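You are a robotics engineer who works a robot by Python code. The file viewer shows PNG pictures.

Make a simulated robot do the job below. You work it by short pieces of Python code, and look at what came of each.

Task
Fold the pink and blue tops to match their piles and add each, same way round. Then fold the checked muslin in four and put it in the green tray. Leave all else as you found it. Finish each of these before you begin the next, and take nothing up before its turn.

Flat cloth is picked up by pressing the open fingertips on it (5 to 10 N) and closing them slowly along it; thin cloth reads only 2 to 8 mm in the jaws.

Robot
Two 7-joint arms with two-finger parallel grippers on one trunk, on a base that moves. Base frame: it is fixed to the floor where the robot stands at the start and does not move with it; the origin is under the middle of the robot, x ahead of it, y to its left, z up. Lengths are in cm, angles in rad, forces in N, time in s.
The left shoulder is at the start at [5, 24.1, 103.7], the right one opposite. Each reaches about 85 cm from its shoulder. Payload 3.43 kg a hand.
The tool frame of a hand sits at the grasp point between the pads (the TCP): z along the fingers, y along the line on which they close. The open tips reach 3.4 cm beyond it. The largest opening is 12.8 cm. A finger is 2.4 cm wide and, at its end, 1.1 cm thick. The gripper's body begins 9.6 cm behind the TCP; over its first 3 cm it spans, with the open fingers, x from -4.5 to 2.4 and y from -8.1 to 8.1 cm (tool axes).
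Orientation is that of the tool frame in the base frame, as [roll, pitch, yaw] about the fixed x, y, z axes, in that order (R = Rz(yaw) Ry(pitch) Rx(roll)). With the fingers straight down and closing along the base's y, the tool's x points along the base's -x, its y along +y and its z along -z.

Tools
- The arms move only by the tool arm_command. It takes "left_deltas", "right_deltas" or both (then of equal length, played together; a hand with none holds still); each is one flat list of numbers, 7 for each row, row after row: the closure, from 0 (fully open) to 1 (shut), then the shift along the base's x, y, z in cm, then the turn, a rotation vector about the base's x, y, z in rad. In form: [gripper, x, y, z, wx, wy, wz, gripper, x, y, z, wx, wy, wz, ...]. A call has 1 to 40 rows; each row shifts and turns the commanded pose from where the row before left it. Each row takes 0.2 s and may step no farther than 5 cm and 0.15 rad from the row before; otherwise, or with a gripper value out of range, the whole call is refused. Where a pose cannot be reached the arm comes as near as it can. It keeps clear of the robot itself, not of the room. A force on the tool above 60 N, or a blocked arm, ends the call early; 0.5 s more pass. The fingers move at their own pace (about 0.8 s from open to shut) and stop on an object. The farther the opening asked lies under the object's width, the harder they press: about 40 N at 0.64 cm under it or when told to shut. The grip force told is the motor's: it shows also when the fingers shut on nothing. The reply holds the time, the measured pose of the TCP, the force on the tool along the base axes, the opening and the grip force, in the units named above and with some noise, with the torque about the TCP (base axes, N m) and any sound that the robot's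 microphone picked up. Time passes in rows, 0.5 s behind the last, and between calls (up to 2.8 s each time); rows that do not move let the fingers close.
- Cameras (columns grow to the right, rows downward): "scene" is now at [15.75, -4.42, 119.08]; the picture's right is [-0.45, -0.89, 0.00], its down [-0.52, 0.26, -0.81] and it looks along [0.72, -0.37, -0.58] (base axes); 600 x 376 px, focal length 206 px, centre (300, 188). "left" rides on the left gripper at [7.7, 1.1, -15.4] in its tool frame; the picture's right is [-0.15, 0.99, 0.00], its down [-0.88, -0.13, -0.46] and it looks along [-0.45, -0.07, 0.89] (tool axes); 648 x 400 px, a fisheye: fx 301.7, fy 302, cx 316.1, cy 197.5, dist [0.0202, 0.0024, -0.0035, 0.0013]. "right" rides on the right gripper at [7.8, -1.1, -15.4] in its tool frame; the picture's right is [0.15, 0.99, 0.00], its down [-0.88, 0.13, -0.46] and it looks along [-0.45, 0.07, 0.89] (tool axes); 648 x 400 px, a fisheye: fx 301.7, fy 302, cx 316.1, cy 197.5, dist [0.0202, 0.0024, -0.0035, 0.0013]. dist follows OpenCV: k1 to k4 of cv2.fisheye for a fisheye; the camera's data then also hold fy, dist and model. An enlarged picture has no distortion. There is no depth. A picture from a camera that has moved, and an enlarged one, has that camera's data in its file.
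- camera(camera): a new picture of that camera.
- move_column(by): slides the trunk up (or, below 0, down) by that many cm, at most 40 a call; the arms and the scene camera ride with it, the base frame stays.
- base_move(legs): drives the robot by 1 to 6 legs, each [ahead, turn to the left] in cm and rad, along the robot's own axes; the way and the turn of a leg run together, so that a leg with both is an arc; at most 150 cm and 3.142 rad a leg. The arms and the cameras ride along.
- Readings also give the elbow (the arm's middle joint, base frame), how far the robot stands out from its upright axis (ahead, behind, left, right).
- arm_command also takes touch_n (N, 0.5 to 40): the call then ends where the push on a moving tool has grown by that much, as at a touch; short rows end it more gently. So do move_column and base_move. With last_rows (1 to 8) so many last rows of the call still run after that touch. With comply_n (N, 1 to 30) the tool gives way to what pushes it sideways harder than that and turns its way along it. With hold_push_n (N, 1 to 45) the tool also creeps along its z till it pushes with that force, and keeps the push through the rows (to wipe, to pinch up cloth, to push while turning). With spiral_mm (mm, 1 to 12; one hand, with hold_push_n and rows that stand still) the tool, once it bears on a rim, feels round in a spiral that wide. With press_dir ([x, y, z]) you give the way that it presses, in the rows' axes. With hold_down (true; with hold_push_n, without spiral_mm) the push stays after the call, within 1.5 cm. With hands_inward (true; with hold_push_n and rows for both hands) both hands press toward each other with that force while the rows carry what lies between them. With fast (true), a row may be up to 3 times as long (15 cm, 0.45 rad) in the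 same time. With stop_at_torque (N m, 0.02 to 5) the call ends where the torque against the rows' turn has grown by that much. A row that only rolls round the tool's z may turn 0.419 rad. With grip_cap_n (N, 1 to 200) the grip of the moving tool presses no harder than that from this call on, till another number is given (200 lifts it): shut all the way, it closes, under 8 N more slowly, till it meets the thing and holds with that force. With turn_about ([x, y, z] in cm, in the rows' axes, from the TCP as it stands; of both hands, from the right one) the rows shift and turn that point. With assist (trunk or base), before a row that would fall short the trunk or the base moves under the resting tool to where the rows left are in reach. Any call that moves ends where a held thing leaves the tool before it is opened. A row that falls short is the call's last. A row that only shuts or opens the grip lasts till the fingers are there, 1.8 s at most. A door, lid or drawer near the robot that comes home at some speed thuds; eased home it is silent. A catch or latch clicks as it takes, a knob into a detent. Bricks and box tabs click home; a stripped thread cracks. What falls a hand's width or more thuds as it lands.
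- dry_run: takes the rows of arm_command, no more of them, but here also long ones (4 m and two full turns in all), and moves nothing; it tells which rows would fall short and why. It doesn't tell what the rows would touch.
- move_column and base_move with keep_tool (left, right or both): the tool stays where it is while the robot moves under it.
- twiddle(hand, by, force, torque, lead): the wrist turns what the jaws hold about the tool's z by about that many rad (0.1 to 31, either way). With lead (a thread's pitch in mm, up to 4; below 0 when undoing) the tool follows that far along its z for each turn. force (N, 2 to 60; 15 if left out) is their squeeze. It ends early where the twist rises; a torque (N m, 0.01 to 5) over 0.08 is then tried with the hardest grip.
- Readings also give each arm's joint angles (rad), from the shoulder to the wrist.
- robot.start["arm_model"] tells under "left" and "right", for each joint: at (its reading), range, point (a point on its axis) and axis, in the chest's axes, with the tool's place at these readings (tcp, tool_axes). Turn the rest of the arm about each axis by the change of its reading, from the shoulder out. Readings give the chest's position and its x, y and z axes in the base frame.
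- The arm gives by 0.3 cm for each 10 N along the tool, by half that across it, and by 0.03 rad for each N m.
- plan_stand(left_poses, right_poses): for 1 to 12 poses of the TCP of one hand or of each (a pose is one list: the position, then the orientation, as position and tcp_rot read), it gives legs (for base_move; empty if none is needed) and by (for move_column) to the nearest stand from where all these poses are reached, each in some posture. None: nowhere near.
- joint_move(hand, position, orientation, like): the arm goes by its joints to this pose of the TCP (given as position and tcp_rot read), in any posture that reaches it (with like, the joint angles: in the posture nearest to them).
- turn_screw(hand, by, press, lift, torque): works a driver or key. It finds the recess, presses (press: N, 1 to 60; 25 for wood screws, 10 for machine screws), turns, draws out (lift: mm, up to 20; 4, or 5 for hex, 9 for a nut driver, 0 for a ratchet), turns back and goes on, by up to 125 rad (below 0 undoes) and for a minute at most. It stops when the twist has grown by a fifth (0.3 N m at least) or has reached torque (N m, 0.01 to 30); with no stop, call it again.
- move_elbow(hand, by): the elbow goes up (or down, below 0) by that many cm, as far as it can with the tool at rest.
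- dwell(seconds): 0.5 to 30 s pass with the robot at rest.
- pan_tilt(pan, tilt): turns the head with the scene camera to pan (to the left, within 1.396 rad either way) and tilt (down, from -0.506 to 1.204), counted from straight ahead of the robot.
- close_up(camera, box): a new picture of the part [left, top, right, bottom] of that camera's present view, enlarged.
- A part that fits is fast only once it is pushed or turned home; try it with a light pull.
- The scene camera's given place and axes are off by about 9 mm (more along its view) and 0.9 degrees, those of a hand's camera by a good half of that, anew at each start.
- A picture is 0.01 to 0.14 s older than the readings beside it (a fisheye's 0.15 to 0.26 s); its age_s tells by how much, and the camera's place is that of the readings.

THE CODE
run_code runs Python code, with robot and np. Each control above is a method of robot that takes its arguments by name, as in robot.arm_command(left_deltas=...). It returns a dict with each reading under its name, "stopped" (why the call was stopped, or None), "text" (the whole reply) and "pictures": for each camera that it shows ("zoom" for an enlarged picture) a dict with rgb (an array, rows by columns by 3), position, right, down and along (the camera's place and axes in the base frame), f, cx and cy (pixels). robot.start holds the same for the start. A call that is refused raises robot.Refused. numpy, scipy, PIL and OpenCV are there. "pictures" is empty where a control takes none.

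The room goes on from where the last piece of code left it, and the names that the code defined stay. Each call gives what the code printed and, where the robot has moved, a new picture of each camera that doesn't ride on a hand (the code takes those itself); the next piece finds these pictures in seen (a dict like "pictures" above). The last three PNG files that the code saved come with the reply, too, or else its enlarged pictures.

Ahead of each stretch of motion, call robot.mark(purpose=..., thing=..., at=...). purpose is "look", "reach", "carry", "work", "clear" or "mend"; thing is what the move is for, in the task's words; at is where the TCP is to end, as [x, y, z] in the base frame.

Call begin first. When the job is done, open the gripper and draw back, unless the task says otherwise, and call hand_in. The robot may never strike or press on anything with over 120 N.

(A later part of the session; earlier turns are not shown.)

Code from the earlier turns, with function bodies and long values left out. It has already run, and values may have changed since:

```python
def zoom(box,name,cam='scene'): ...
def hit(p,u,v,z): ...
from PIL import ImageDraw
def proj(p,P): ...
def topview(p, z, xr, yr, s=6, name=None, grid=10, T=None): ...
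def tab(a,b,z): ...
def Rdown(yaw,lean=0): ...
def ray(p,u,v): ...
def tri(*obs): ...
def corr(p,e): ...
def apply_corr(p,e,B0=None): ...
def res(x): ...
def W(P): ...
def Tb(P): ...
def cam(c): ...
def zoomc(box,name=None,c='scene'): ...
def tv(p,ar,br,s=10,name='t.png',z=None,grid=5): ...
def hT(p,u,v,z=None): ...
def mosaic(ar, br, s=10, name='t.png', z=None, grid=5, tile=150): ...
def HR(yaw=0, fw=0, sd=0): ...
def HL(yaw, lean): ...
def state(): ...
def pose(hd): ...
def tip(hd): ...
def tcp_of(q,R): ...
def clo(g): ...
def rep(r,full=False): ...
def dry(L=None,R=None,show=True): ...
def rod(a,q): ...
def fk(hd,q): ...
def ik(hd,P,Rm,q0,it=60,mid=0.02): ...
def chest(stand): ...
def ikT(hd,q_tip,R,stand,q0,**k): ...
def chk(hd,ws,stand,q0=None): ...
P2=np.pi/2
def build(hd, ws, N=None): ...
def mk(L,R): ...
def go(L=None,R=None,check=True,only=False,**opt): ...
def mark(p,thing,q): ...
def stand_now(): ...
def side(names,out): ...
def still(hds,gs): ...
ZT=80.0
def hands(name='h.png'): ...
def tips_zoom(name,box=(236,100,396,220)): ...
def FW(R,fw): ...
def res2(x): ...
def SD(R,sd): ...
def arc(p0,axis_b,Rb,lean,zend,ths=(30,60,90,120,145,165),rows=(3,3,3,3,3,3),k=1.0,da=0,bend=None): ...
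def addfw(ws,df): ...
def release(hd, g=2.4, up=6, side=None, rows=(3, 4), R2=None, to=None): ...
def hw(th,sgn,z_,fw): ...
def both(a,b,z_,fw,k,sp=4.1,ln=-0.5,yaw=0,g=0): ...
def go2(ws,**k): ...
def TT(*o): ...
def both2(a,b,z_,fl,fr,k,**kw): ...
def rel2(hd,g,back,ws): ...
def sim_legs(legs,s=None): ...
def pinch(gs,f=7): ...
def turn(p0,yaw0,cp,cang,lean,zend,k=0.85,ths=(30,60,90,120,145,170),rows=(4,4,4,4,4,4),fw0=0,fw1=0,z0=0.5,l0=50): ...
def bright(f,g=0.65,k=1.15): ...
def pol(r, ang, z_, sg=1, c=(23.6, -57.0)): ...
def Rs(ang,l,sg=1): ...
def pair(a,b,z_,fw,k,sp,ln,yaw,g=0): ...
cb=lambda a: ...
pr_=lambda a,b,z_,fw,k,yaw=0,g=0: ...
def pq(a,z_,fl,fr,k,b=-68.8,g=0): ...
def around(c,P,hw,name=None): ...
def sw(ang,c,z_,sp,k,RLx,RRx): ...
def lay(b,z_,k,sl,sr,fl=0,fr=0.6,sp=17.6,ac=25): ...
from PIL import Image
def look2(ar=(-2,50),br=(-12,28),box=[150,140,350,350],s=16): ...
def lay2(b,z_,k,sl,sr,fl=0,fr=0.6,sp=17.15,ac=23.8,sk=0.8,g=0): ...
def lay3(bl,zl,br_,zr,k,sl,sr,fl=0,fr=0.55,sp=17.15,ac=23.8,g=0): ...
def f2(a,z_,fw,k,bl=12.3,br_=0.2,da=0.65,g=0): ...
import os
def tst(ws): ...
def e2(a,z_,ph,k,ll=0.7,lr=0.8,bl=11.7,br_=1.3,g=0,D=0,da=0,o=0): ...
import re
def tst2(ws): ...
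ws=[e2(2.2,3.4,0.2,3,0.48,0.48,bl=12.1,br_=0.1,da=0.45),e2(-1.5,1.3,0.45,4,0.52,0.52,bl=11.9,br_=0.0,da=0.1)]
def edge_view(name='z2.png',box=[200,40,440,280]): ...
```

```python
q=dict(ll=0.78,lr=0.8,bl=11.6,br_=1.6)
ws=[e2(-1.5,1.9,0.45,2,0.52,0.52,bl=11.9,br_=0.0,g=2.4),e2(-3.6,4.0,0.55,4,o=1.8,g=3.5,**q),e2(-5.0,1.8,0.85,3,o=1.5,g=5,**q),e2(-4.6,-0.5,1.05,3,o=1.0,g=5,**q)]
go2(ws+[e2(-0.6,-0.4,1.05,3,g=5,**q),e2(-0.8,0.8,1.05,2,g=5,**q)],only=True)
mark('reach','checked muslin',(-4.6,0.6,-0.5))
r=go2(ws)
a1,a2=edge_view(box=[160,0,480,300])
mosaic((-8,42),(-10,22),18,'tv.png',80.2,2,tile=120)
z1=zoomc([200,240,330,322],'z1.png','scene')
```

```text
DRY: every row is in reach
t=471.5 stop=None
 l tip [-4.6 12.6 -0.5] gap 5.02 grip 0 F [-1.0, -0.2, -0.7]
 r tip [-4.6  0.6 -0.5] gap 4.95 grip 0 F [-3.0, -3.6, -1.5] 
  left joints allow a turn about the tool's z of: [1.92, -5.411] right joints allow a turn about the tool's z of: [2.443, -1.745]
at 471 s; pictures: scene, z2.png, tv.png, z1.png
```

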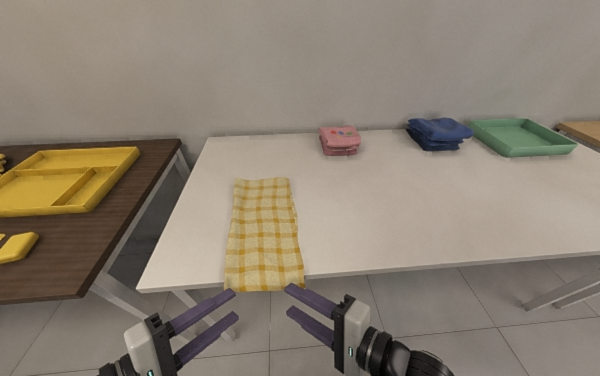

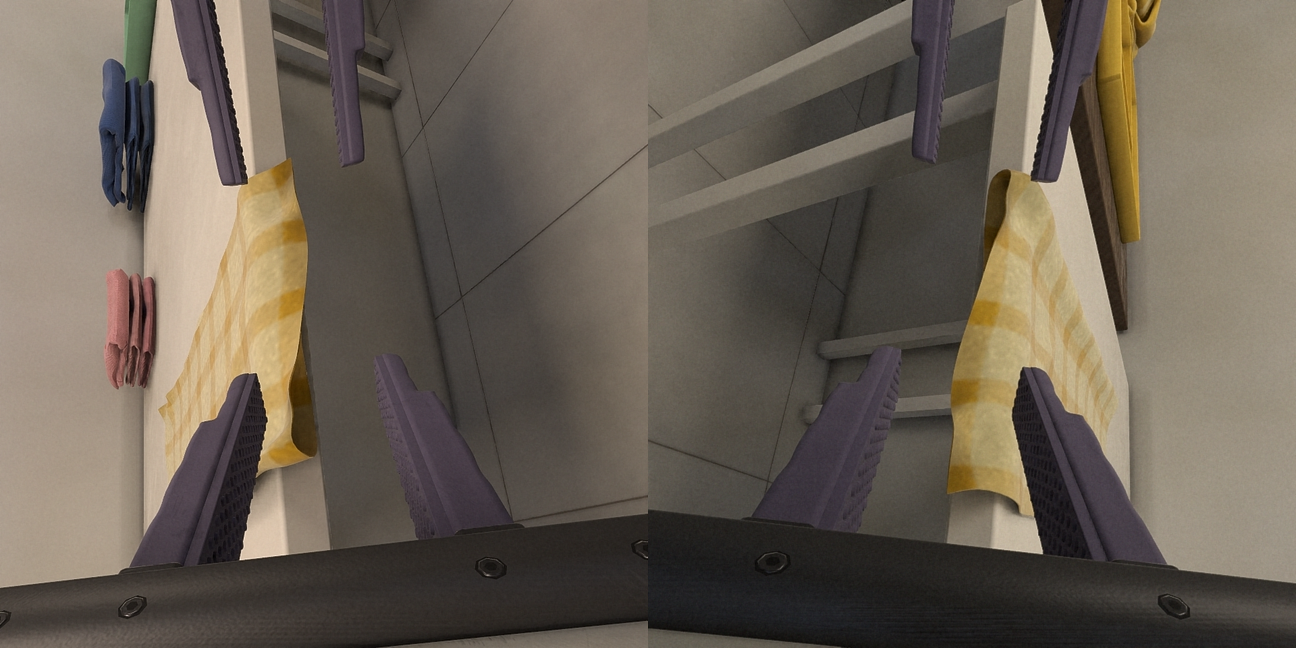

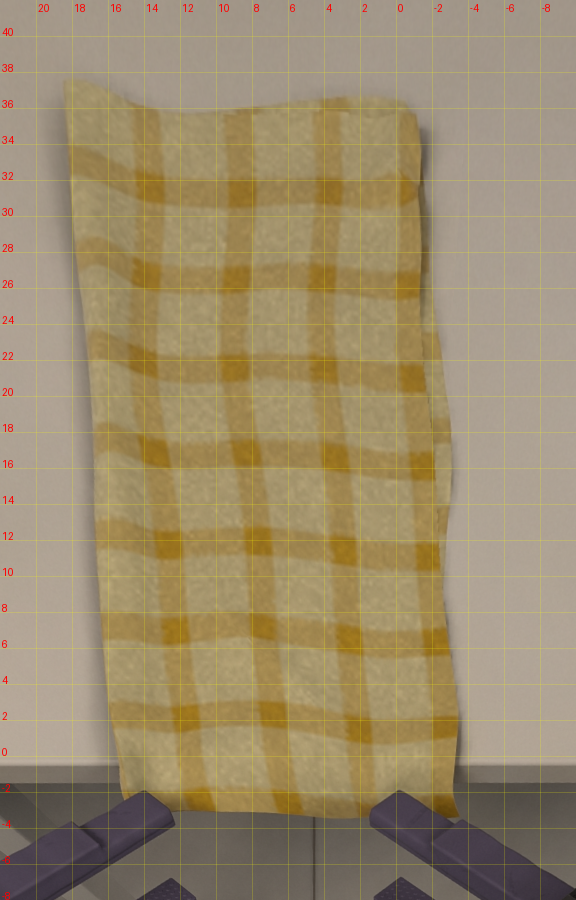

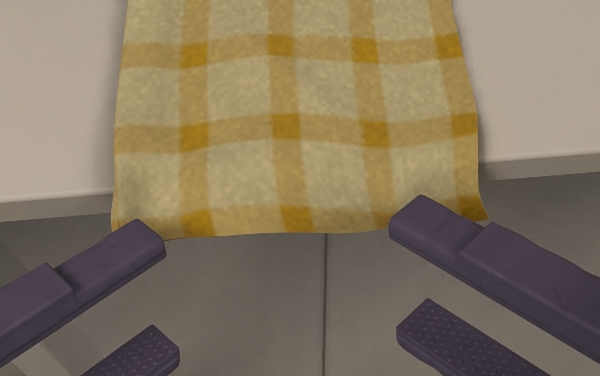

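```python
print('right corner',TT((a1,290,160),(a2,300,492)),TT((a1,290,160),(z1,487,219)),TT((a2,300,492),(z1,487,219)))
print('nose',TT((a1,305,458),(a2,357,170)))
print('stripe mid edge',TT((a1,304,297),(a2,305,384)),TT((a1,296,352),(a2,326,305)))
def ovl(p,name=None):
    I=Image.fromarray(p['rgb']); D=ImageDraw.Draw(I)
    for a_,z_,c in((0.35,0,'red'),(0.35,-2.5,'blue'),(-2,-2,'lime')):
        P=W(np.array([[a_,b,ZT+z_] for b in np.arange(-12,26,1.0)])); u,v,d=proj(p,P)
        for x,y in zip(u,v): D.ellipse([x-1.5,y-1.5,x+1.5,y+1.5],fill=c)
    return np.array(I)
Image.fromarray(np.hstack([ovl(a1),ovl(a2)])).save('z2.png')
```

```text
right corner (array([-2.3, -3.3, -1.5]), [0.15, 0.15]) (array([-2.5, -3.4, -1.7]), [0.19, 0.19]) (array([-2.9, -3.5, -1. ]), [0.02, 0.02])
nose (array([-2.6, 15.3, -0.2]), [0.24, 0.24])
stripe mid edge (array([ 0.9,  3.8, -3.3]), [0.13, 0.13]) (array([-0.1,  8.3, -2. ]), [0.19, 0.19])
at 471 s; pictures: z2.png
```

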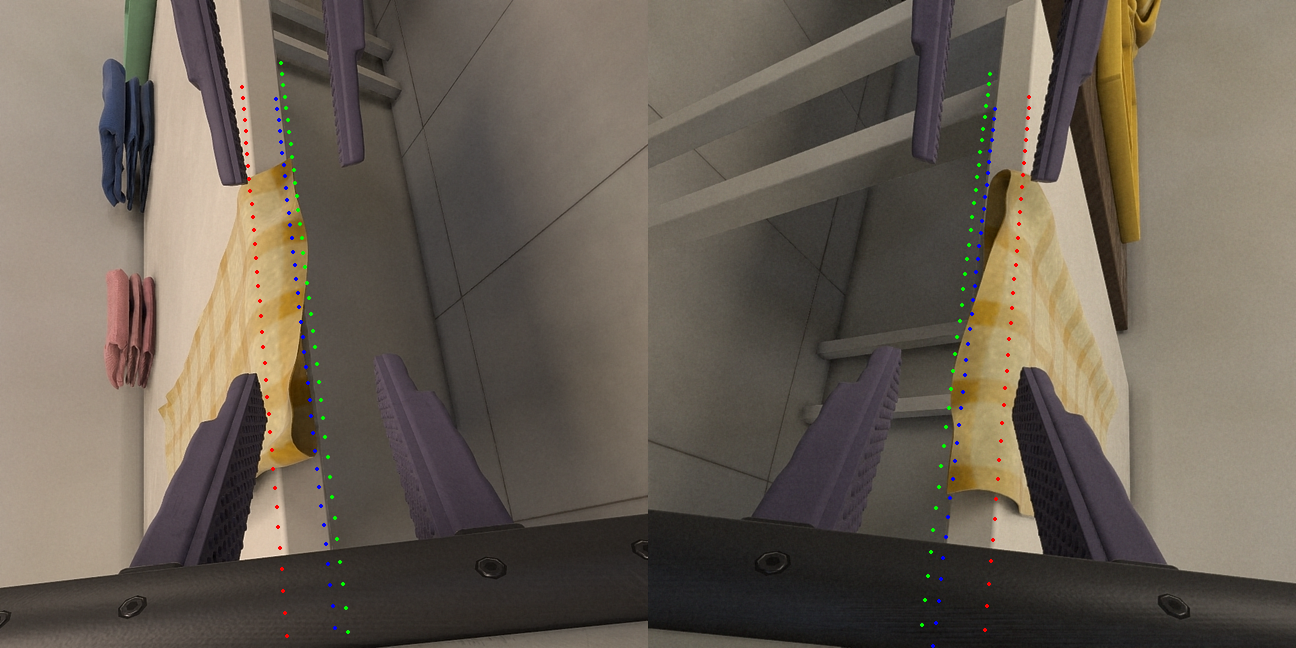

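```python
q=dict(ll=0.78,lr=0.8,bl=11.3,br_=1.6)
ws=[e2(-2.8,-0.7,1.05,2,o=0.6,g=6.2,**q),e2(0.25,-0.7,1.05,3,g=6.2,**q),e2(-0.75,0.65,1.05,6,g=1.5,**q),e2(-0.75,0.65,1.05,1,g=0,**q),e2(-0.75,0.65,1.05,1,g=0,**q)]
mark('reach','checked muslin',(-0.75,1.6,0.65))
r=go2(ws)
a1,a2=edge_view(box=[200,40,440,280])
z1=zoomc([200,240,330,322],'z1.png','scene')
```

```text
t=475.3 stop=None
 l tip [-0.6 11.2  0.8] gap 0.23 grip 40 F [-0.2, 0.3, 1.3]
 r tip [-0.8  1.5  0.6] gap 0.99 grip 40 F [-1.3, -2.8, -1.0] 
  left joints allow a turn about the tool's z of: [2.094, -5.411] right joints allow a turn about the tool's z of: [1.396, -1.745]
at 475 s; pictures: scene, z2.png, z1.png
```

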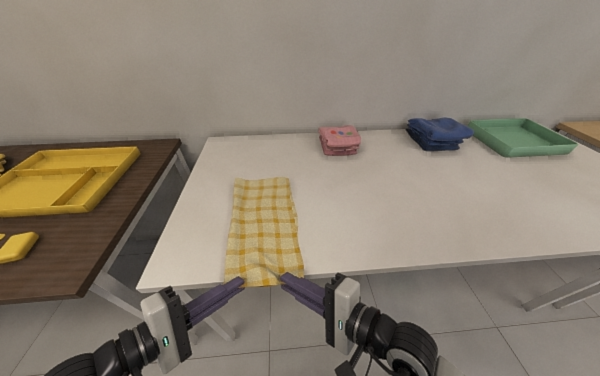

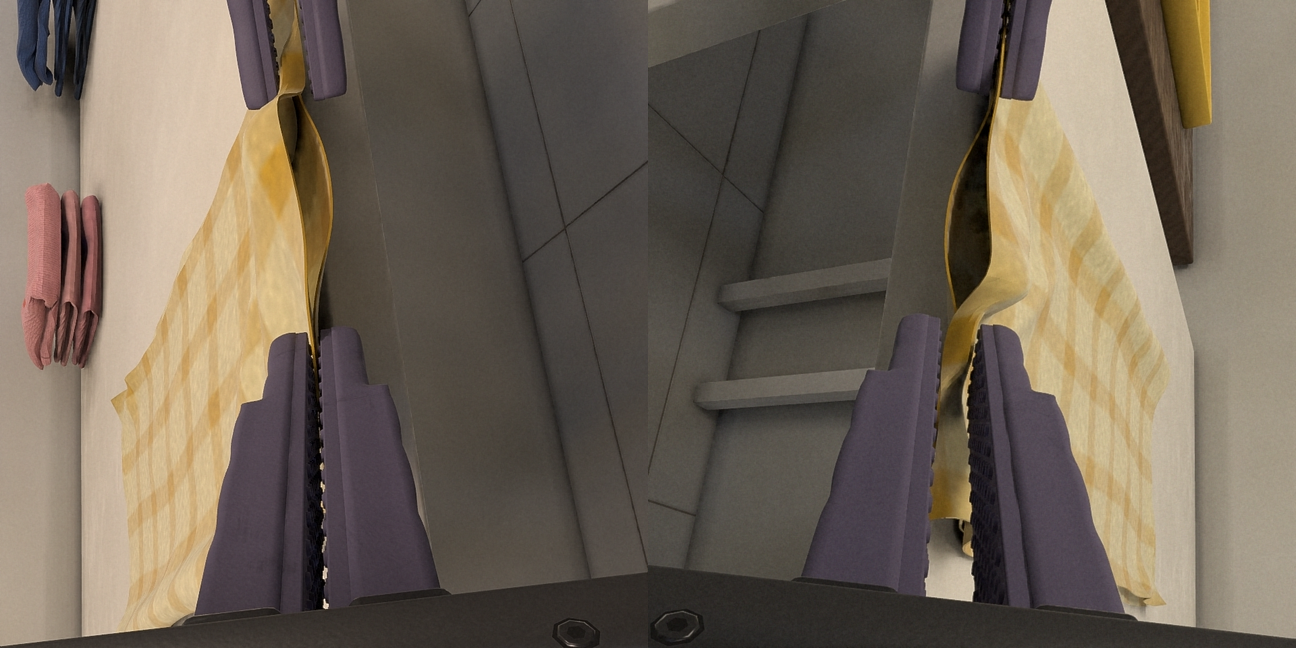

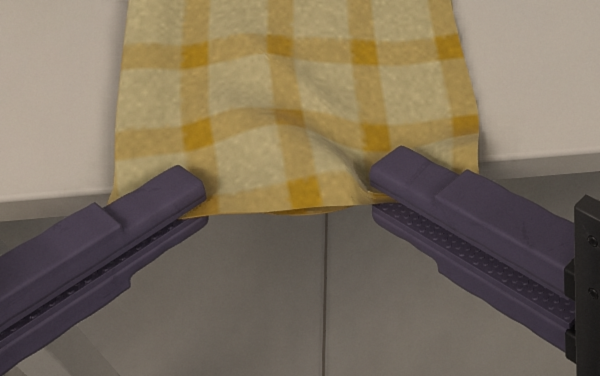

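```python
Rr=FW(HL(-P2,-0.8),1.05)
mark('mend','checked muslin',(-0.95,1.2,0.7))
r=go(R=[((-0.7,1.5,1.0),Rr,2.0,2),((-0.9,1.2,1.2),Rr,2.0,2),((-0.95,1.2,0.8),Rr,0,2),((-0.95,1.2,0.8),Rr,0,1)])
a1,a2=edge_view(box=[200,40,440,280])
z1=zoomc([200,240,330,322],'z1.png','scene')
```

```text
t=476.8 stop=None
 l tip [-0.6 11.2  0.8] gap 0.23 grip 40 F [0.0, 0.3, 1.3]
 r tip [-0.9  1.3  1. ] gap 0.23 grip 40 F [-3.2, -2.3, 0.6] 
  right joints allow a turn about the tool's z of: [1.571, -1.745]
at 477 s; pictures: scene, z2.png, z1.png
```

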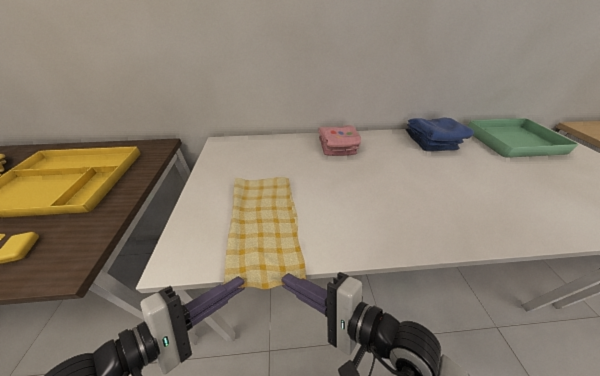

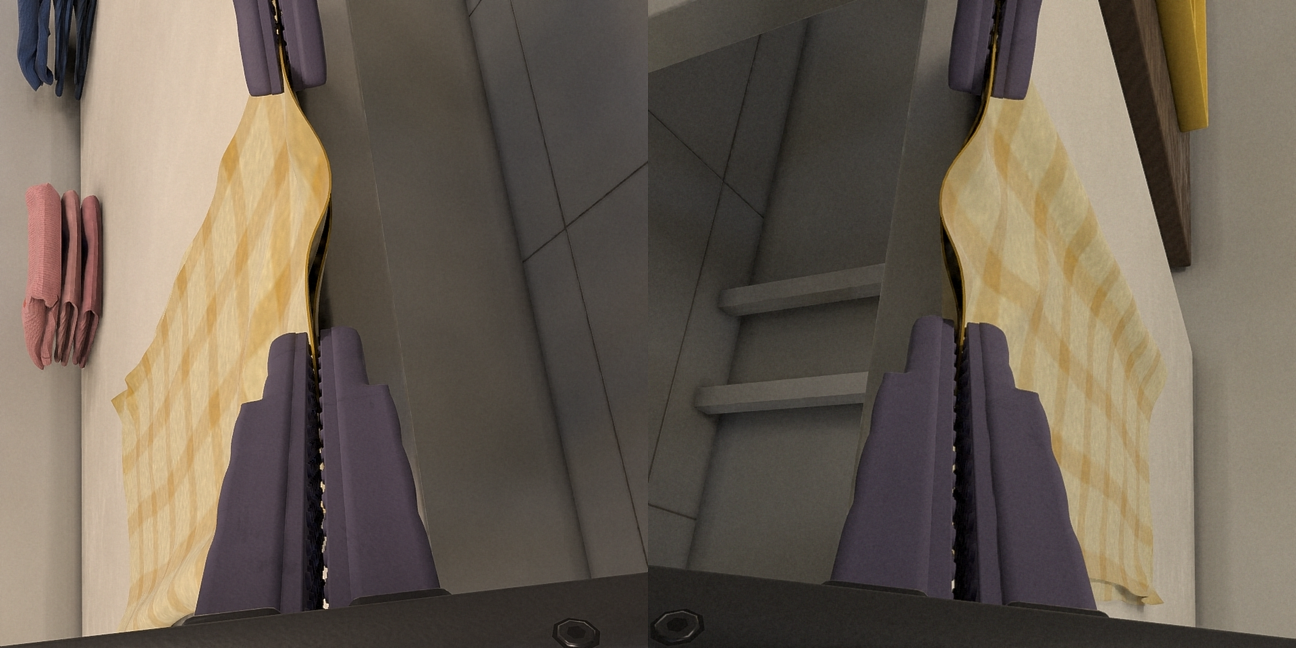

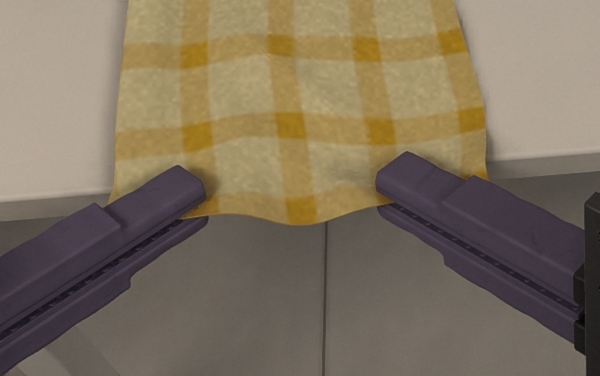

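```python
q=dict(ll=0.78,lr=0.8,bl=11.5,br_=1.15,da=0.12)
wl=[e2(-0.5,7,0.8,4,**q),e2(0,21.3,0.25,6,**q)]
wf=[e2(1,17,0.15,2,**q),e2(9.5,10.5,0,3,**q),e2(16.5,4.4,-0.15,3,**q),e2(19.9,1.8,-0.2,3,**q)]
go2(wl+wf,only=True)
mark('work','checked muslin',(0,1.15,21.3))
r=go2(wl)
cl,cr=hands('h1.png')
z1=zoomc([170,100,370,300],'z1.png','scene')
mosaic((-8,42),(-10,22),18,'tv.png',80.2,2,tile=120)
```

```text
DRY: every row is in reach
t=479.8 stop=None
 l tip [-0.1 11.5 21.1] gap 0.23 grip 40 F [0.8, -3.5, -1.2]
 r tip [-0.2  1.1 21.2] gap 0.23 grip 40 F [-2.1, 2.1, -1.2] 
  left joints allow a turn about the tool's z of: [2.269, -3.665] right joints allow a turn about the tool's z of: [3.491, -2.618]
at 480 s; pictures: scene, h1.png, z1.png, tv.png
```

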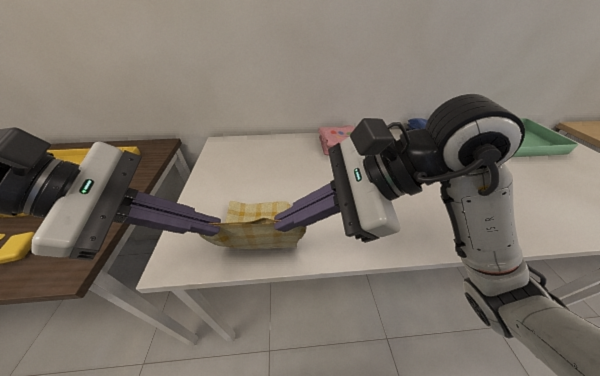

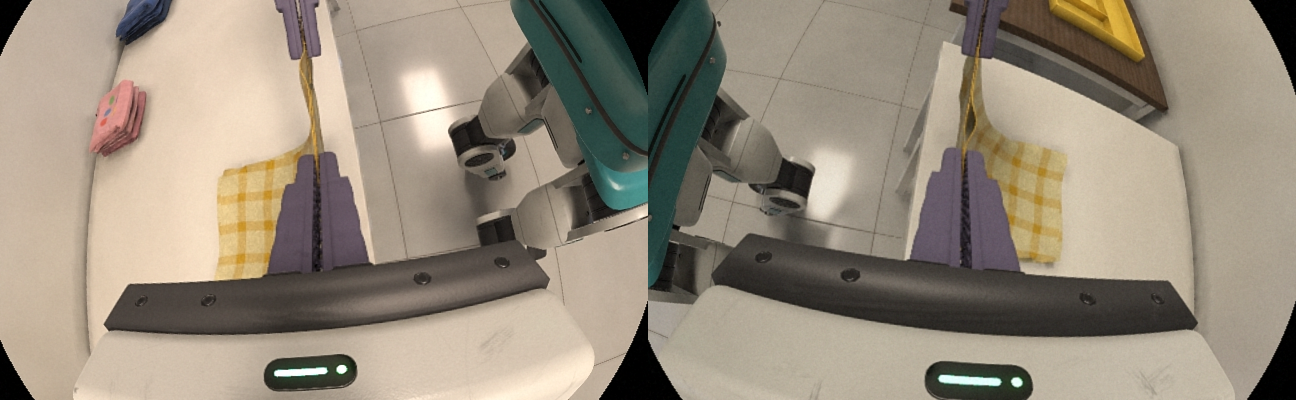

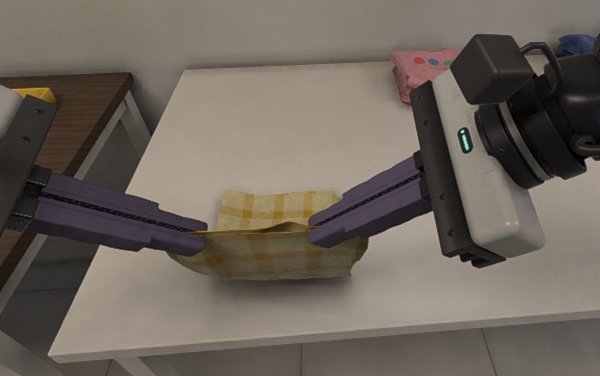

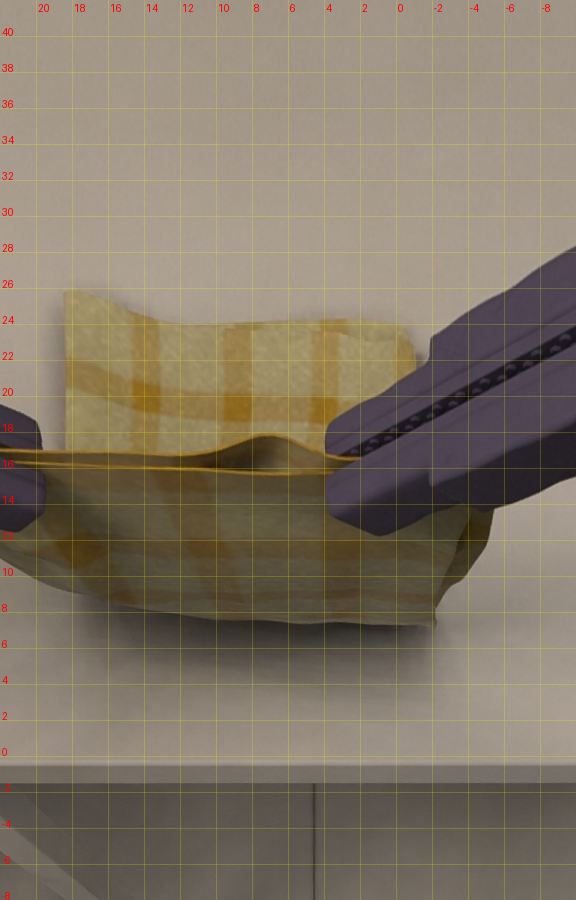

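```python
a1=zoomc([190,100,370,280],None,'left'); a2=zoomc([280,100,460,280],None,'right')
tv(a1,(0,30),(-8,24),20,'tv.png',80.3,2); tv(a2,(0,30),(-8,24),20,'tv2.png',80.3,2)
A=np.hstack([np.array(Image.open('tv.png').convert('RGB')),np.array(Image.open('tv2.png').convert('RGB'))]); Image.fromarray(A).save('tv.png'); os.remove('tv2.png')
for af in (21,22,23):
  for lf in (-0.2,-0.1,0):
    q=dict(ll=0.78,lr=0.8,bl=13.5,br_=3.15,da=0.12)
    ws=[e2(2.5,17,0.15,2,**q),e2(11,10.5,0,3,**q),e2(af,1.8,lf,3,**q),e2(af+0.5,6,lf+0.1,3,o=3,**q)]
    print(af,lf,tst2(ws))
```

```text
21 -0.2 ok
21 -0.1 ok
21 0 ok
22 -0.2 L3
22 -0.1 ok
22 0 ok
23 -0.2 L3,4 R3
23 -0.1 ok
23 0 ok
at 480 s; pictures: scene, tv.png
```

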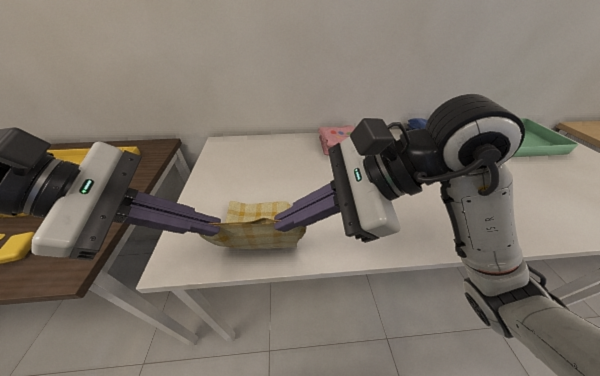

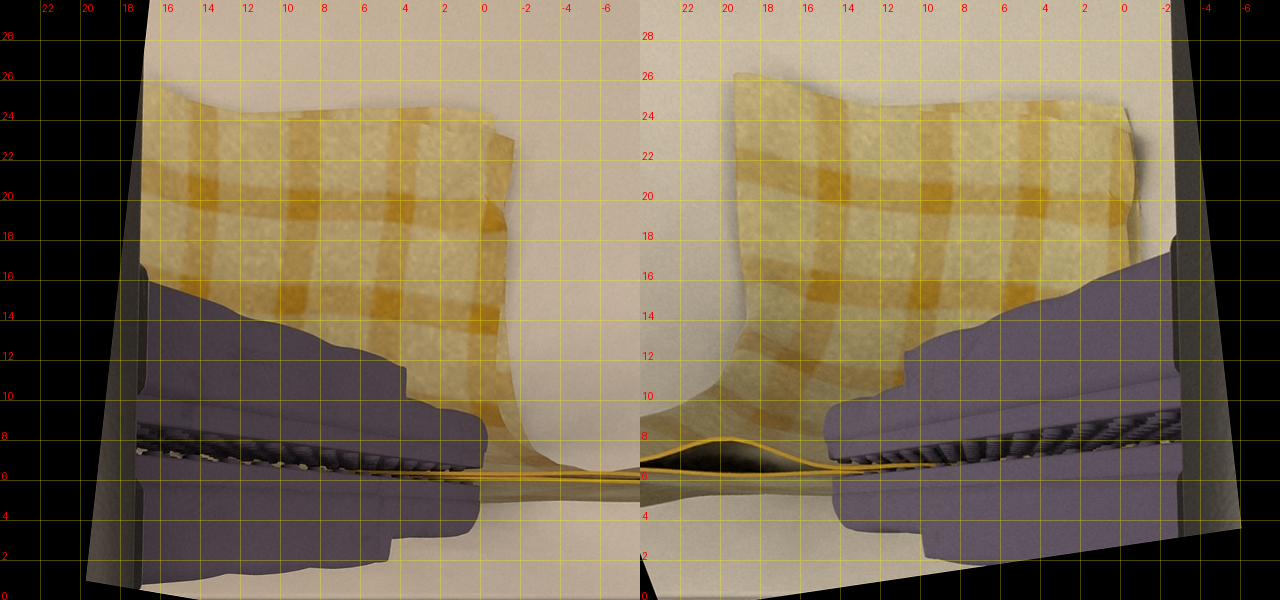

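```python
def e3(a,z_,ph,k,bc,g=0,o=0,da=0.12): return e2(a,z_,ph,k,ll=0.78,lr=0.8,bl=bc+5.1,br_=bc-5.1,da=da,g=g,o=o)
wf=[e3(3,17.2,0.15,3,7.2),e3(11.7,10.6,0.02,3,8.0),e3(18.5,4.6,-0.1,3,8.6),e3(21.2,2.5,-0.14,2,8.8)]
mark('work','checked muslin',(21.2,3.7,2.5))
r=go2(wf)
a1,a2=edge_view(box=[160,0,480,300])
z1=zoomc([200,180,330,280],'z1.png','scene')
mosaic((-2,32),(-8,24),24,'tv.png',80.5,2,tile=100)
```

```text
t=483.2 stop=None
 l tip [21.4 13.9  2.5] gap 0.23 grip 40 F [0.1, -1.0, -0.4]
 r tip [21.1  3.7  2.5] gap 0.23 grip 40 F [-2.1, -0.2, 1.7] 
  left joints allow a turn about the tool's z of: [1.396, -4.363] right joints allow a turn about the tool's z of: [4.363, -1.745]
at 483 s; pictures: scene, z2.png, z1.png, tv.png
```

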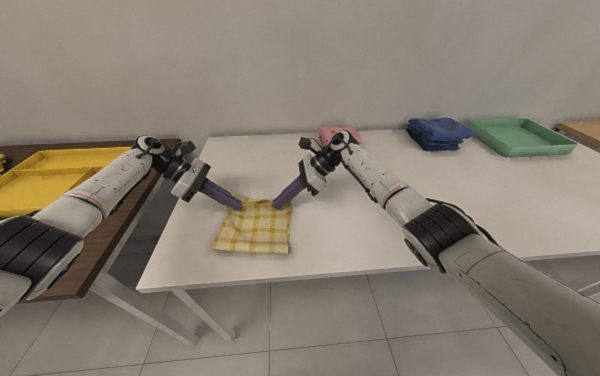

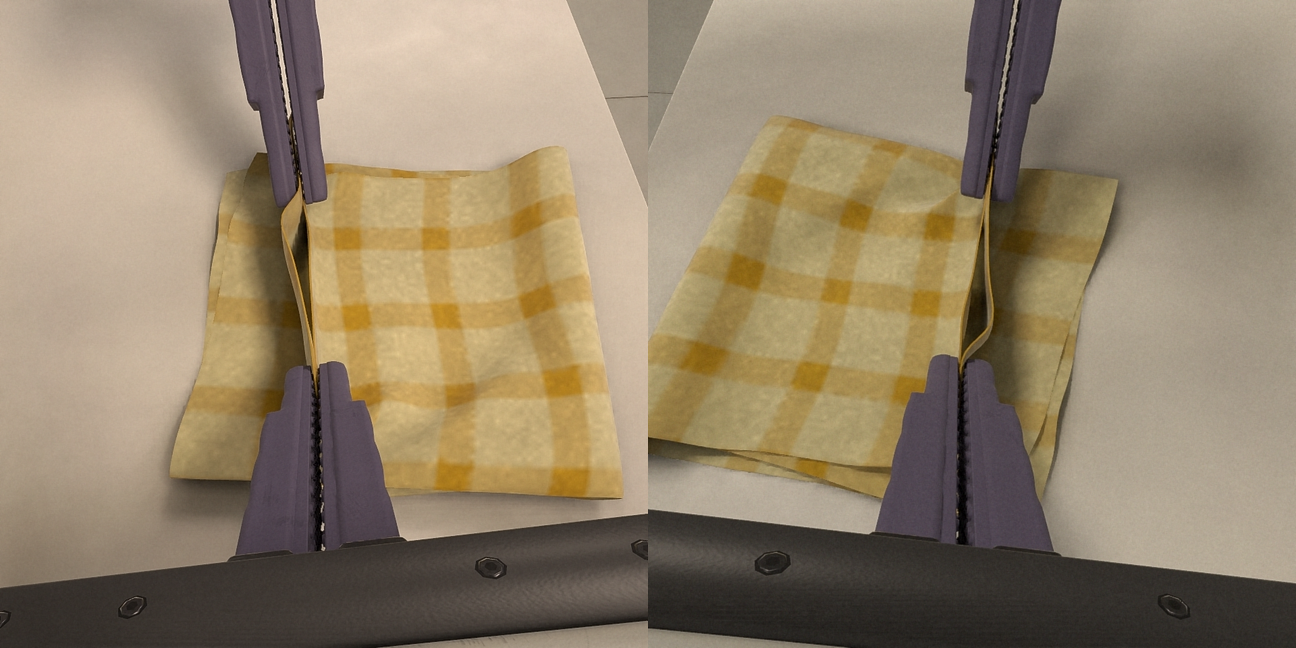

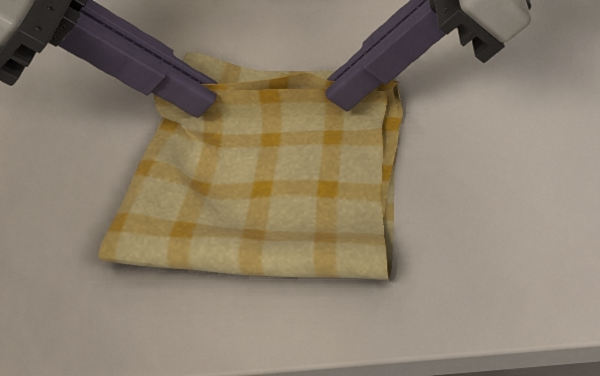

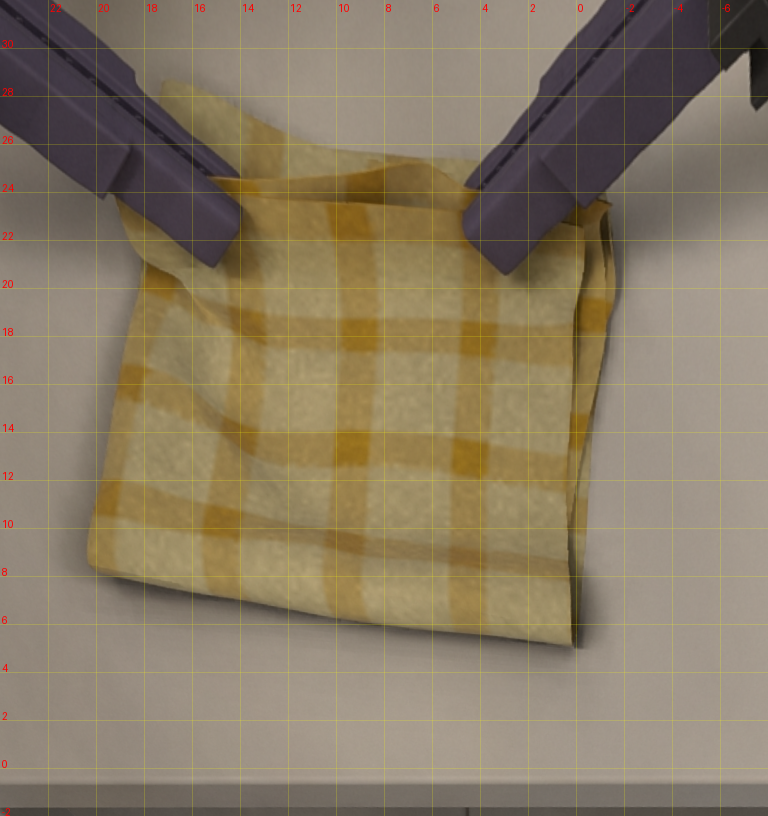

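```python
tv(a1,(0,32),(-8,24),20,'tv.png',80.4,2); tv(a2,(0,32),(-8,24),20,'tv2.png',80.4,2)
A=np.hstack([np.array(Image.open('tv.png').convert('RGB')),np.array(Image.open('tv2.png').convert('RGB'))]); Image.fromarray(A).save('tv.png'); os.remove('tv2.png')
print('far-left',TT((a1,171,478),(a2,1118-648,180)),TT((a2,1118-648,180),(z1,187,53)))
print('near-left',TT((a1,622,497),(z1,100,258)),TT((a2,772-648,116),(z1,100,258)))
print('near-right',TT((a1,560,147),(z1,388,277)))
print('far-right',TT((a1,226,173),(a2,1043-648,497)))
```

```text
far-left (array([28.2, 17.1,  1.6]), [0.21, 0.21]) (array([28.3, 17.2,  1.2]), [0.38, 0.38])
near-left (array([ 8.1, 19.9,  1. ]), [0.04, 0.04]) (array([ 8.3, 20.3,  1.3]), [0.51, 0.51])
near-right (array([ 5.3, -0.2,  1.1]), [0.44, 0.44])
far-right (array([25.2, -0.2,  1. ]), [0.21, 0.21])
at 483 s; pictures: tv.png
```

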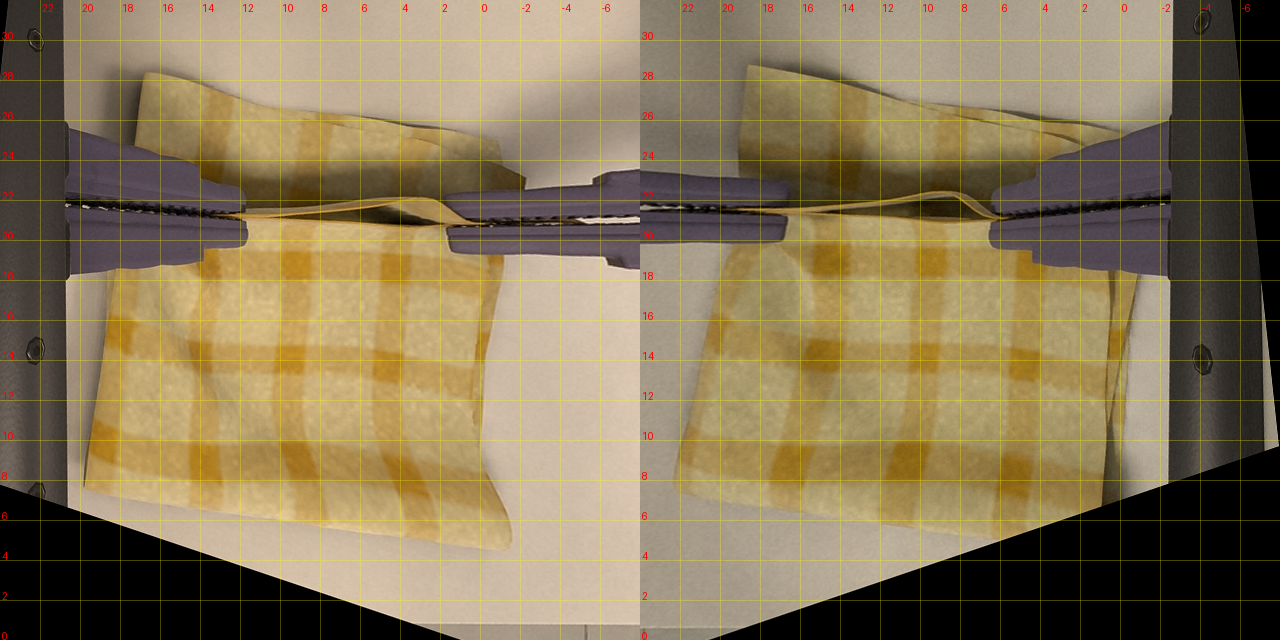

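```python
wf=[[((23.7,13.4,1.6),FW(HL(P2-0.06,-0.78),-0.03),0,3),((22.4,3.3,1.6),FW(HL(-P2-0.06,-0.8),-0.14),0,3)]]
go2(wf,only=True)
mark('work','checked muslin',(22.4,3.3,1.6))
r=go2(wf)
a1,a2=edge_view(box=[160,0,480,300])
def tv2(ar,br,s=20,z_=80.4):
    tv(a1,ar,br,s,'tv.png',z_,2); tv(a2,ar,br,s,'tv2.png',z_,2)
    A=np.hstack([np.array(Image.open('tv.png').convert('RGB')),np.array(Image.open('tv2.png').convert('RGB'))]); Image.fromarray(A).save('tv.png'); os.remove('tv2.png')
tv2((0,32),(-8,24))
z1=zoomc([200,180,330,280],'z1.png','scene')
```

```text
DRY: left hand would fall short: row 3 (row 3: the arm is stretched; short by 0.7 cm and 0.035 rad; the last pose is in reach with the trunk moved by -5.0 cm; with assist the robot looks for a place from which the rows are in reach)
DRY: left hand would fall short: row 3 (row 3: the arm is stretched; short by 0.7 cm and 0.035 rad; the last pose is in reach with the trunk moved by -5.0 cm; with assist the robot looks for a place from which the rows are in reach)
Traceback (most recent call last):
  File "code155", line 4, in <module>
    r=go2(wf)
  File "code52", line 8, in go2
    def go2(ws,**k): return go(L=[w[0] for w in ws],R=[w[1] for w in ws],**k)
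                            ~~^^^^^^^^^^^^^^^^^^^^^^^^^^^^^^^^^^^^^^^^^^^^^^^
  File "code16", line 28, in go
    raise RuntimeError('falls short')
RuntimeError: falls short
at 483 s; pictures: scene
```

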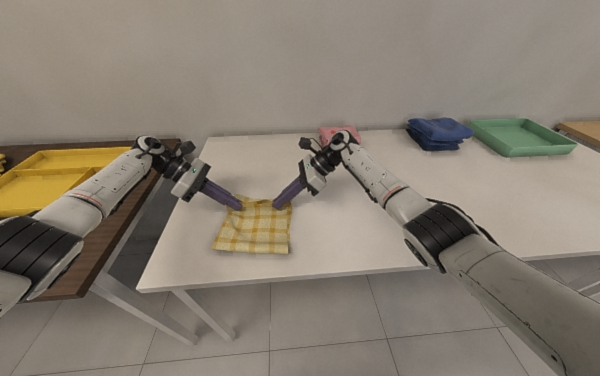

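```python
wf=[[((23.7,13.4,1.6),FW(HL(P2,-0.78),0.0),0,3),((22.4,3.3,1.6),FW(HL(-P2-0.06,-0.8),-0.12),0,3)]]
mark('work','checked muslin',(22.4,3.3,1.6))
r=go2(wf)
a1,a2=edge_view(box=[160,0,480,300])
def tv2(ar,br,s=20,z_=80.4):
    tv(a1,ar,br,s,'tv.png',z_,2); tv(a2,ar,br,s,'tv2.png',z_,2)
    A=np.hstack([np.array(Image.open('tv.png').convert('RGB')),np.array(Image.open('tv2.png').convert('RGB'))]); Image.fromarray(A).save('tv.png'); os.remove('tv2.png')
tv2((0,32),(-8,24))
z1=zoomc([200,180,330,280],'z1.png','scene')
```

```text
t=484.1 stop=None
 l tip [23.6 13.4  1.8] gap 0.23 grip 40 F [-2.2, -1.0, 4.2]
 r tip [22.4  3.3  1.6] gap 0.23 grip 40 F [-2.5, 0.8, 1.8] 
  left joints allow a turn about the tool's z of: [1.396, -4.538] right joints allow a turn about the tool's z of: [4.189, -1.745]
at 484 s; pictures: scene, z2.png, tv.png, z1.png
```

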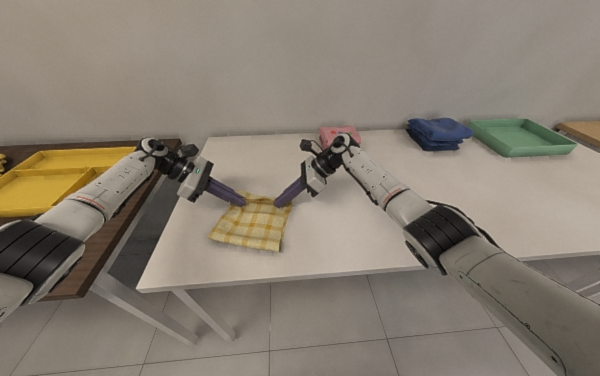

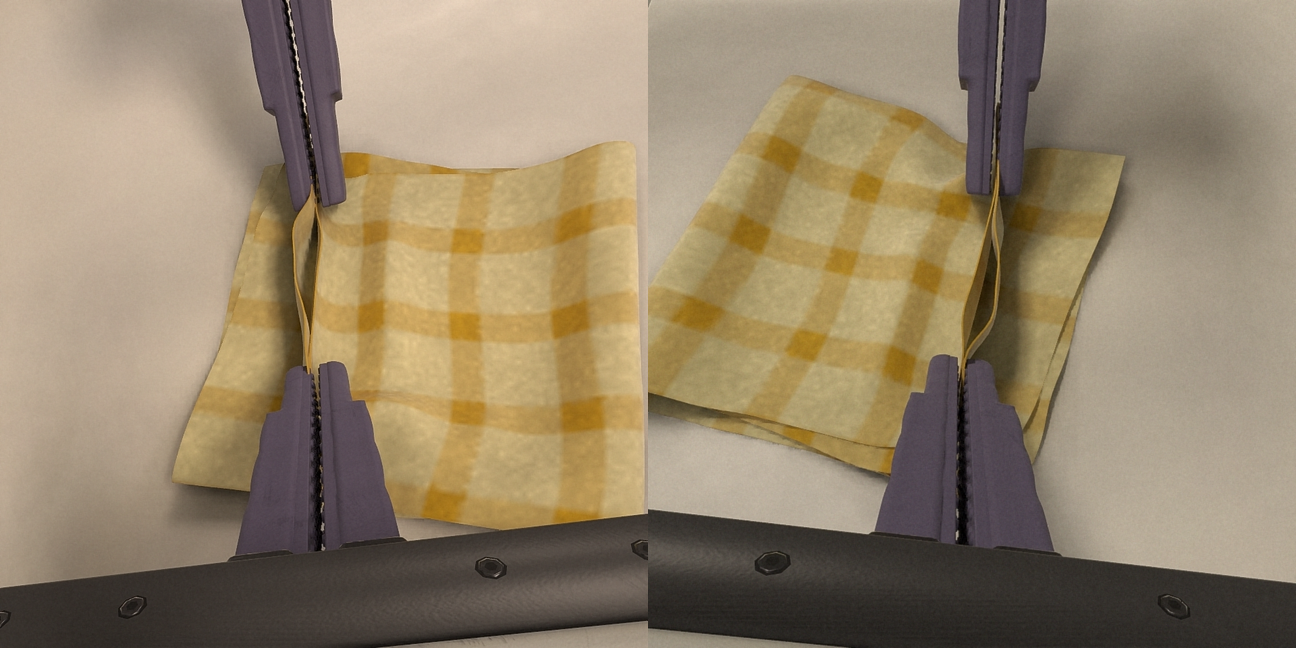

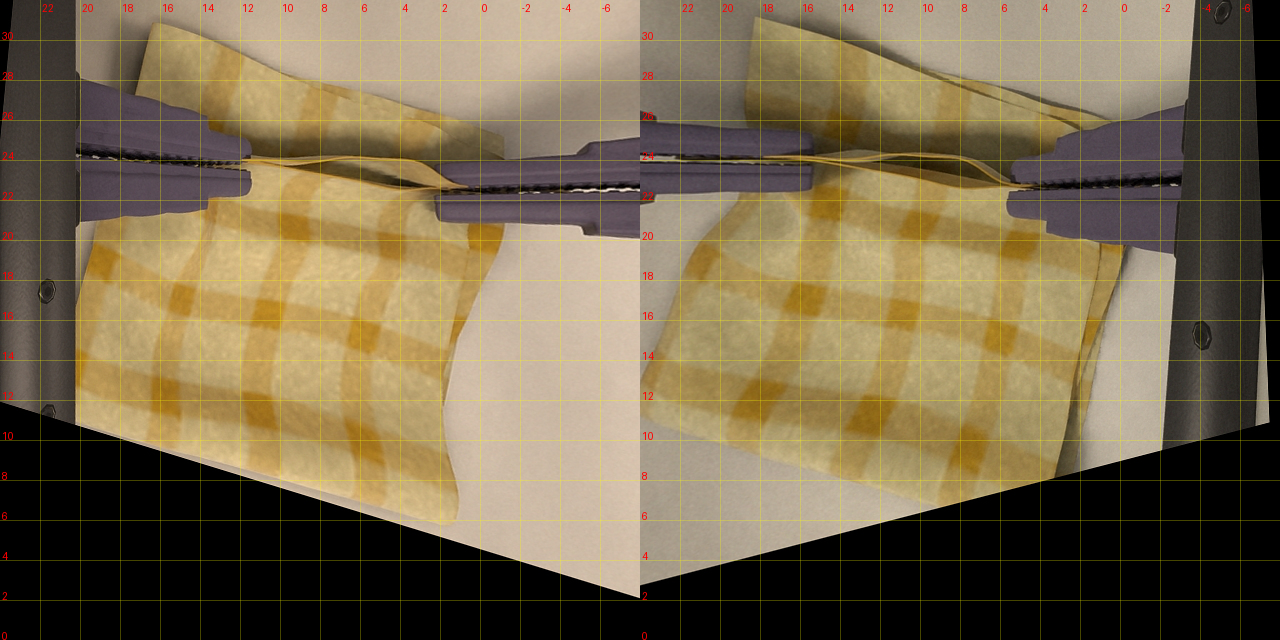

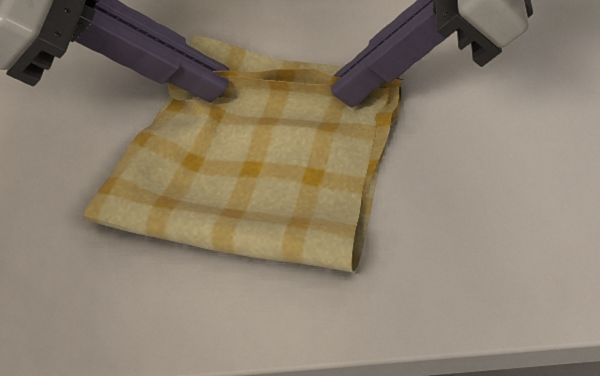

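```python
RLv=HL(P2-0.1,-0.65); RRv=HL(-P2-0.2,-0.65)
L=[((23.6,13.5,2.3),FW(HL(P2,-0.78),0.0),2.2,2),((23.7,16.5,6),FW(HL(P2,-0.75),0.03),3,3),((19,19.5,7.5),RLv,4,3)]
R_=[((22.6,3.2,2.1),FW(HL(-P2-0.06,-0.8),-0.12),2.2,2),((23.0,0.3,5.8),FW(HL(-P2-0.06,-0.76),-0.08),3,3),((15.5,1,7.5),RRv,4,3)]
mark('clear','checked muslin',(15.5,1,7.5))
r=go(L,R_)
a1,a2=edge_view(box=[160,0,480,300])
tv2((0,34),(-8,26),18)
z1=zoomc([190,180,320,270],'z1.png','scene')
```

```text
t=486.2 stop=None
 l tip [19.  19.6  7.2] gap 3.99 grip 0 F [-0.7, -0.1, -1.4]
 r tip [15.5  0.9  7.4] gap 4.03 grip 0 F [-0.7, -2.2, -1.4] 
  left joints allow a turn about the tool's z of: [1.571, -4.363] right joints allow a turn about the tool's z of: [4.014, -2.443]
at 486 s; pictures: scene, z2.png, tv.png, z1.png
```

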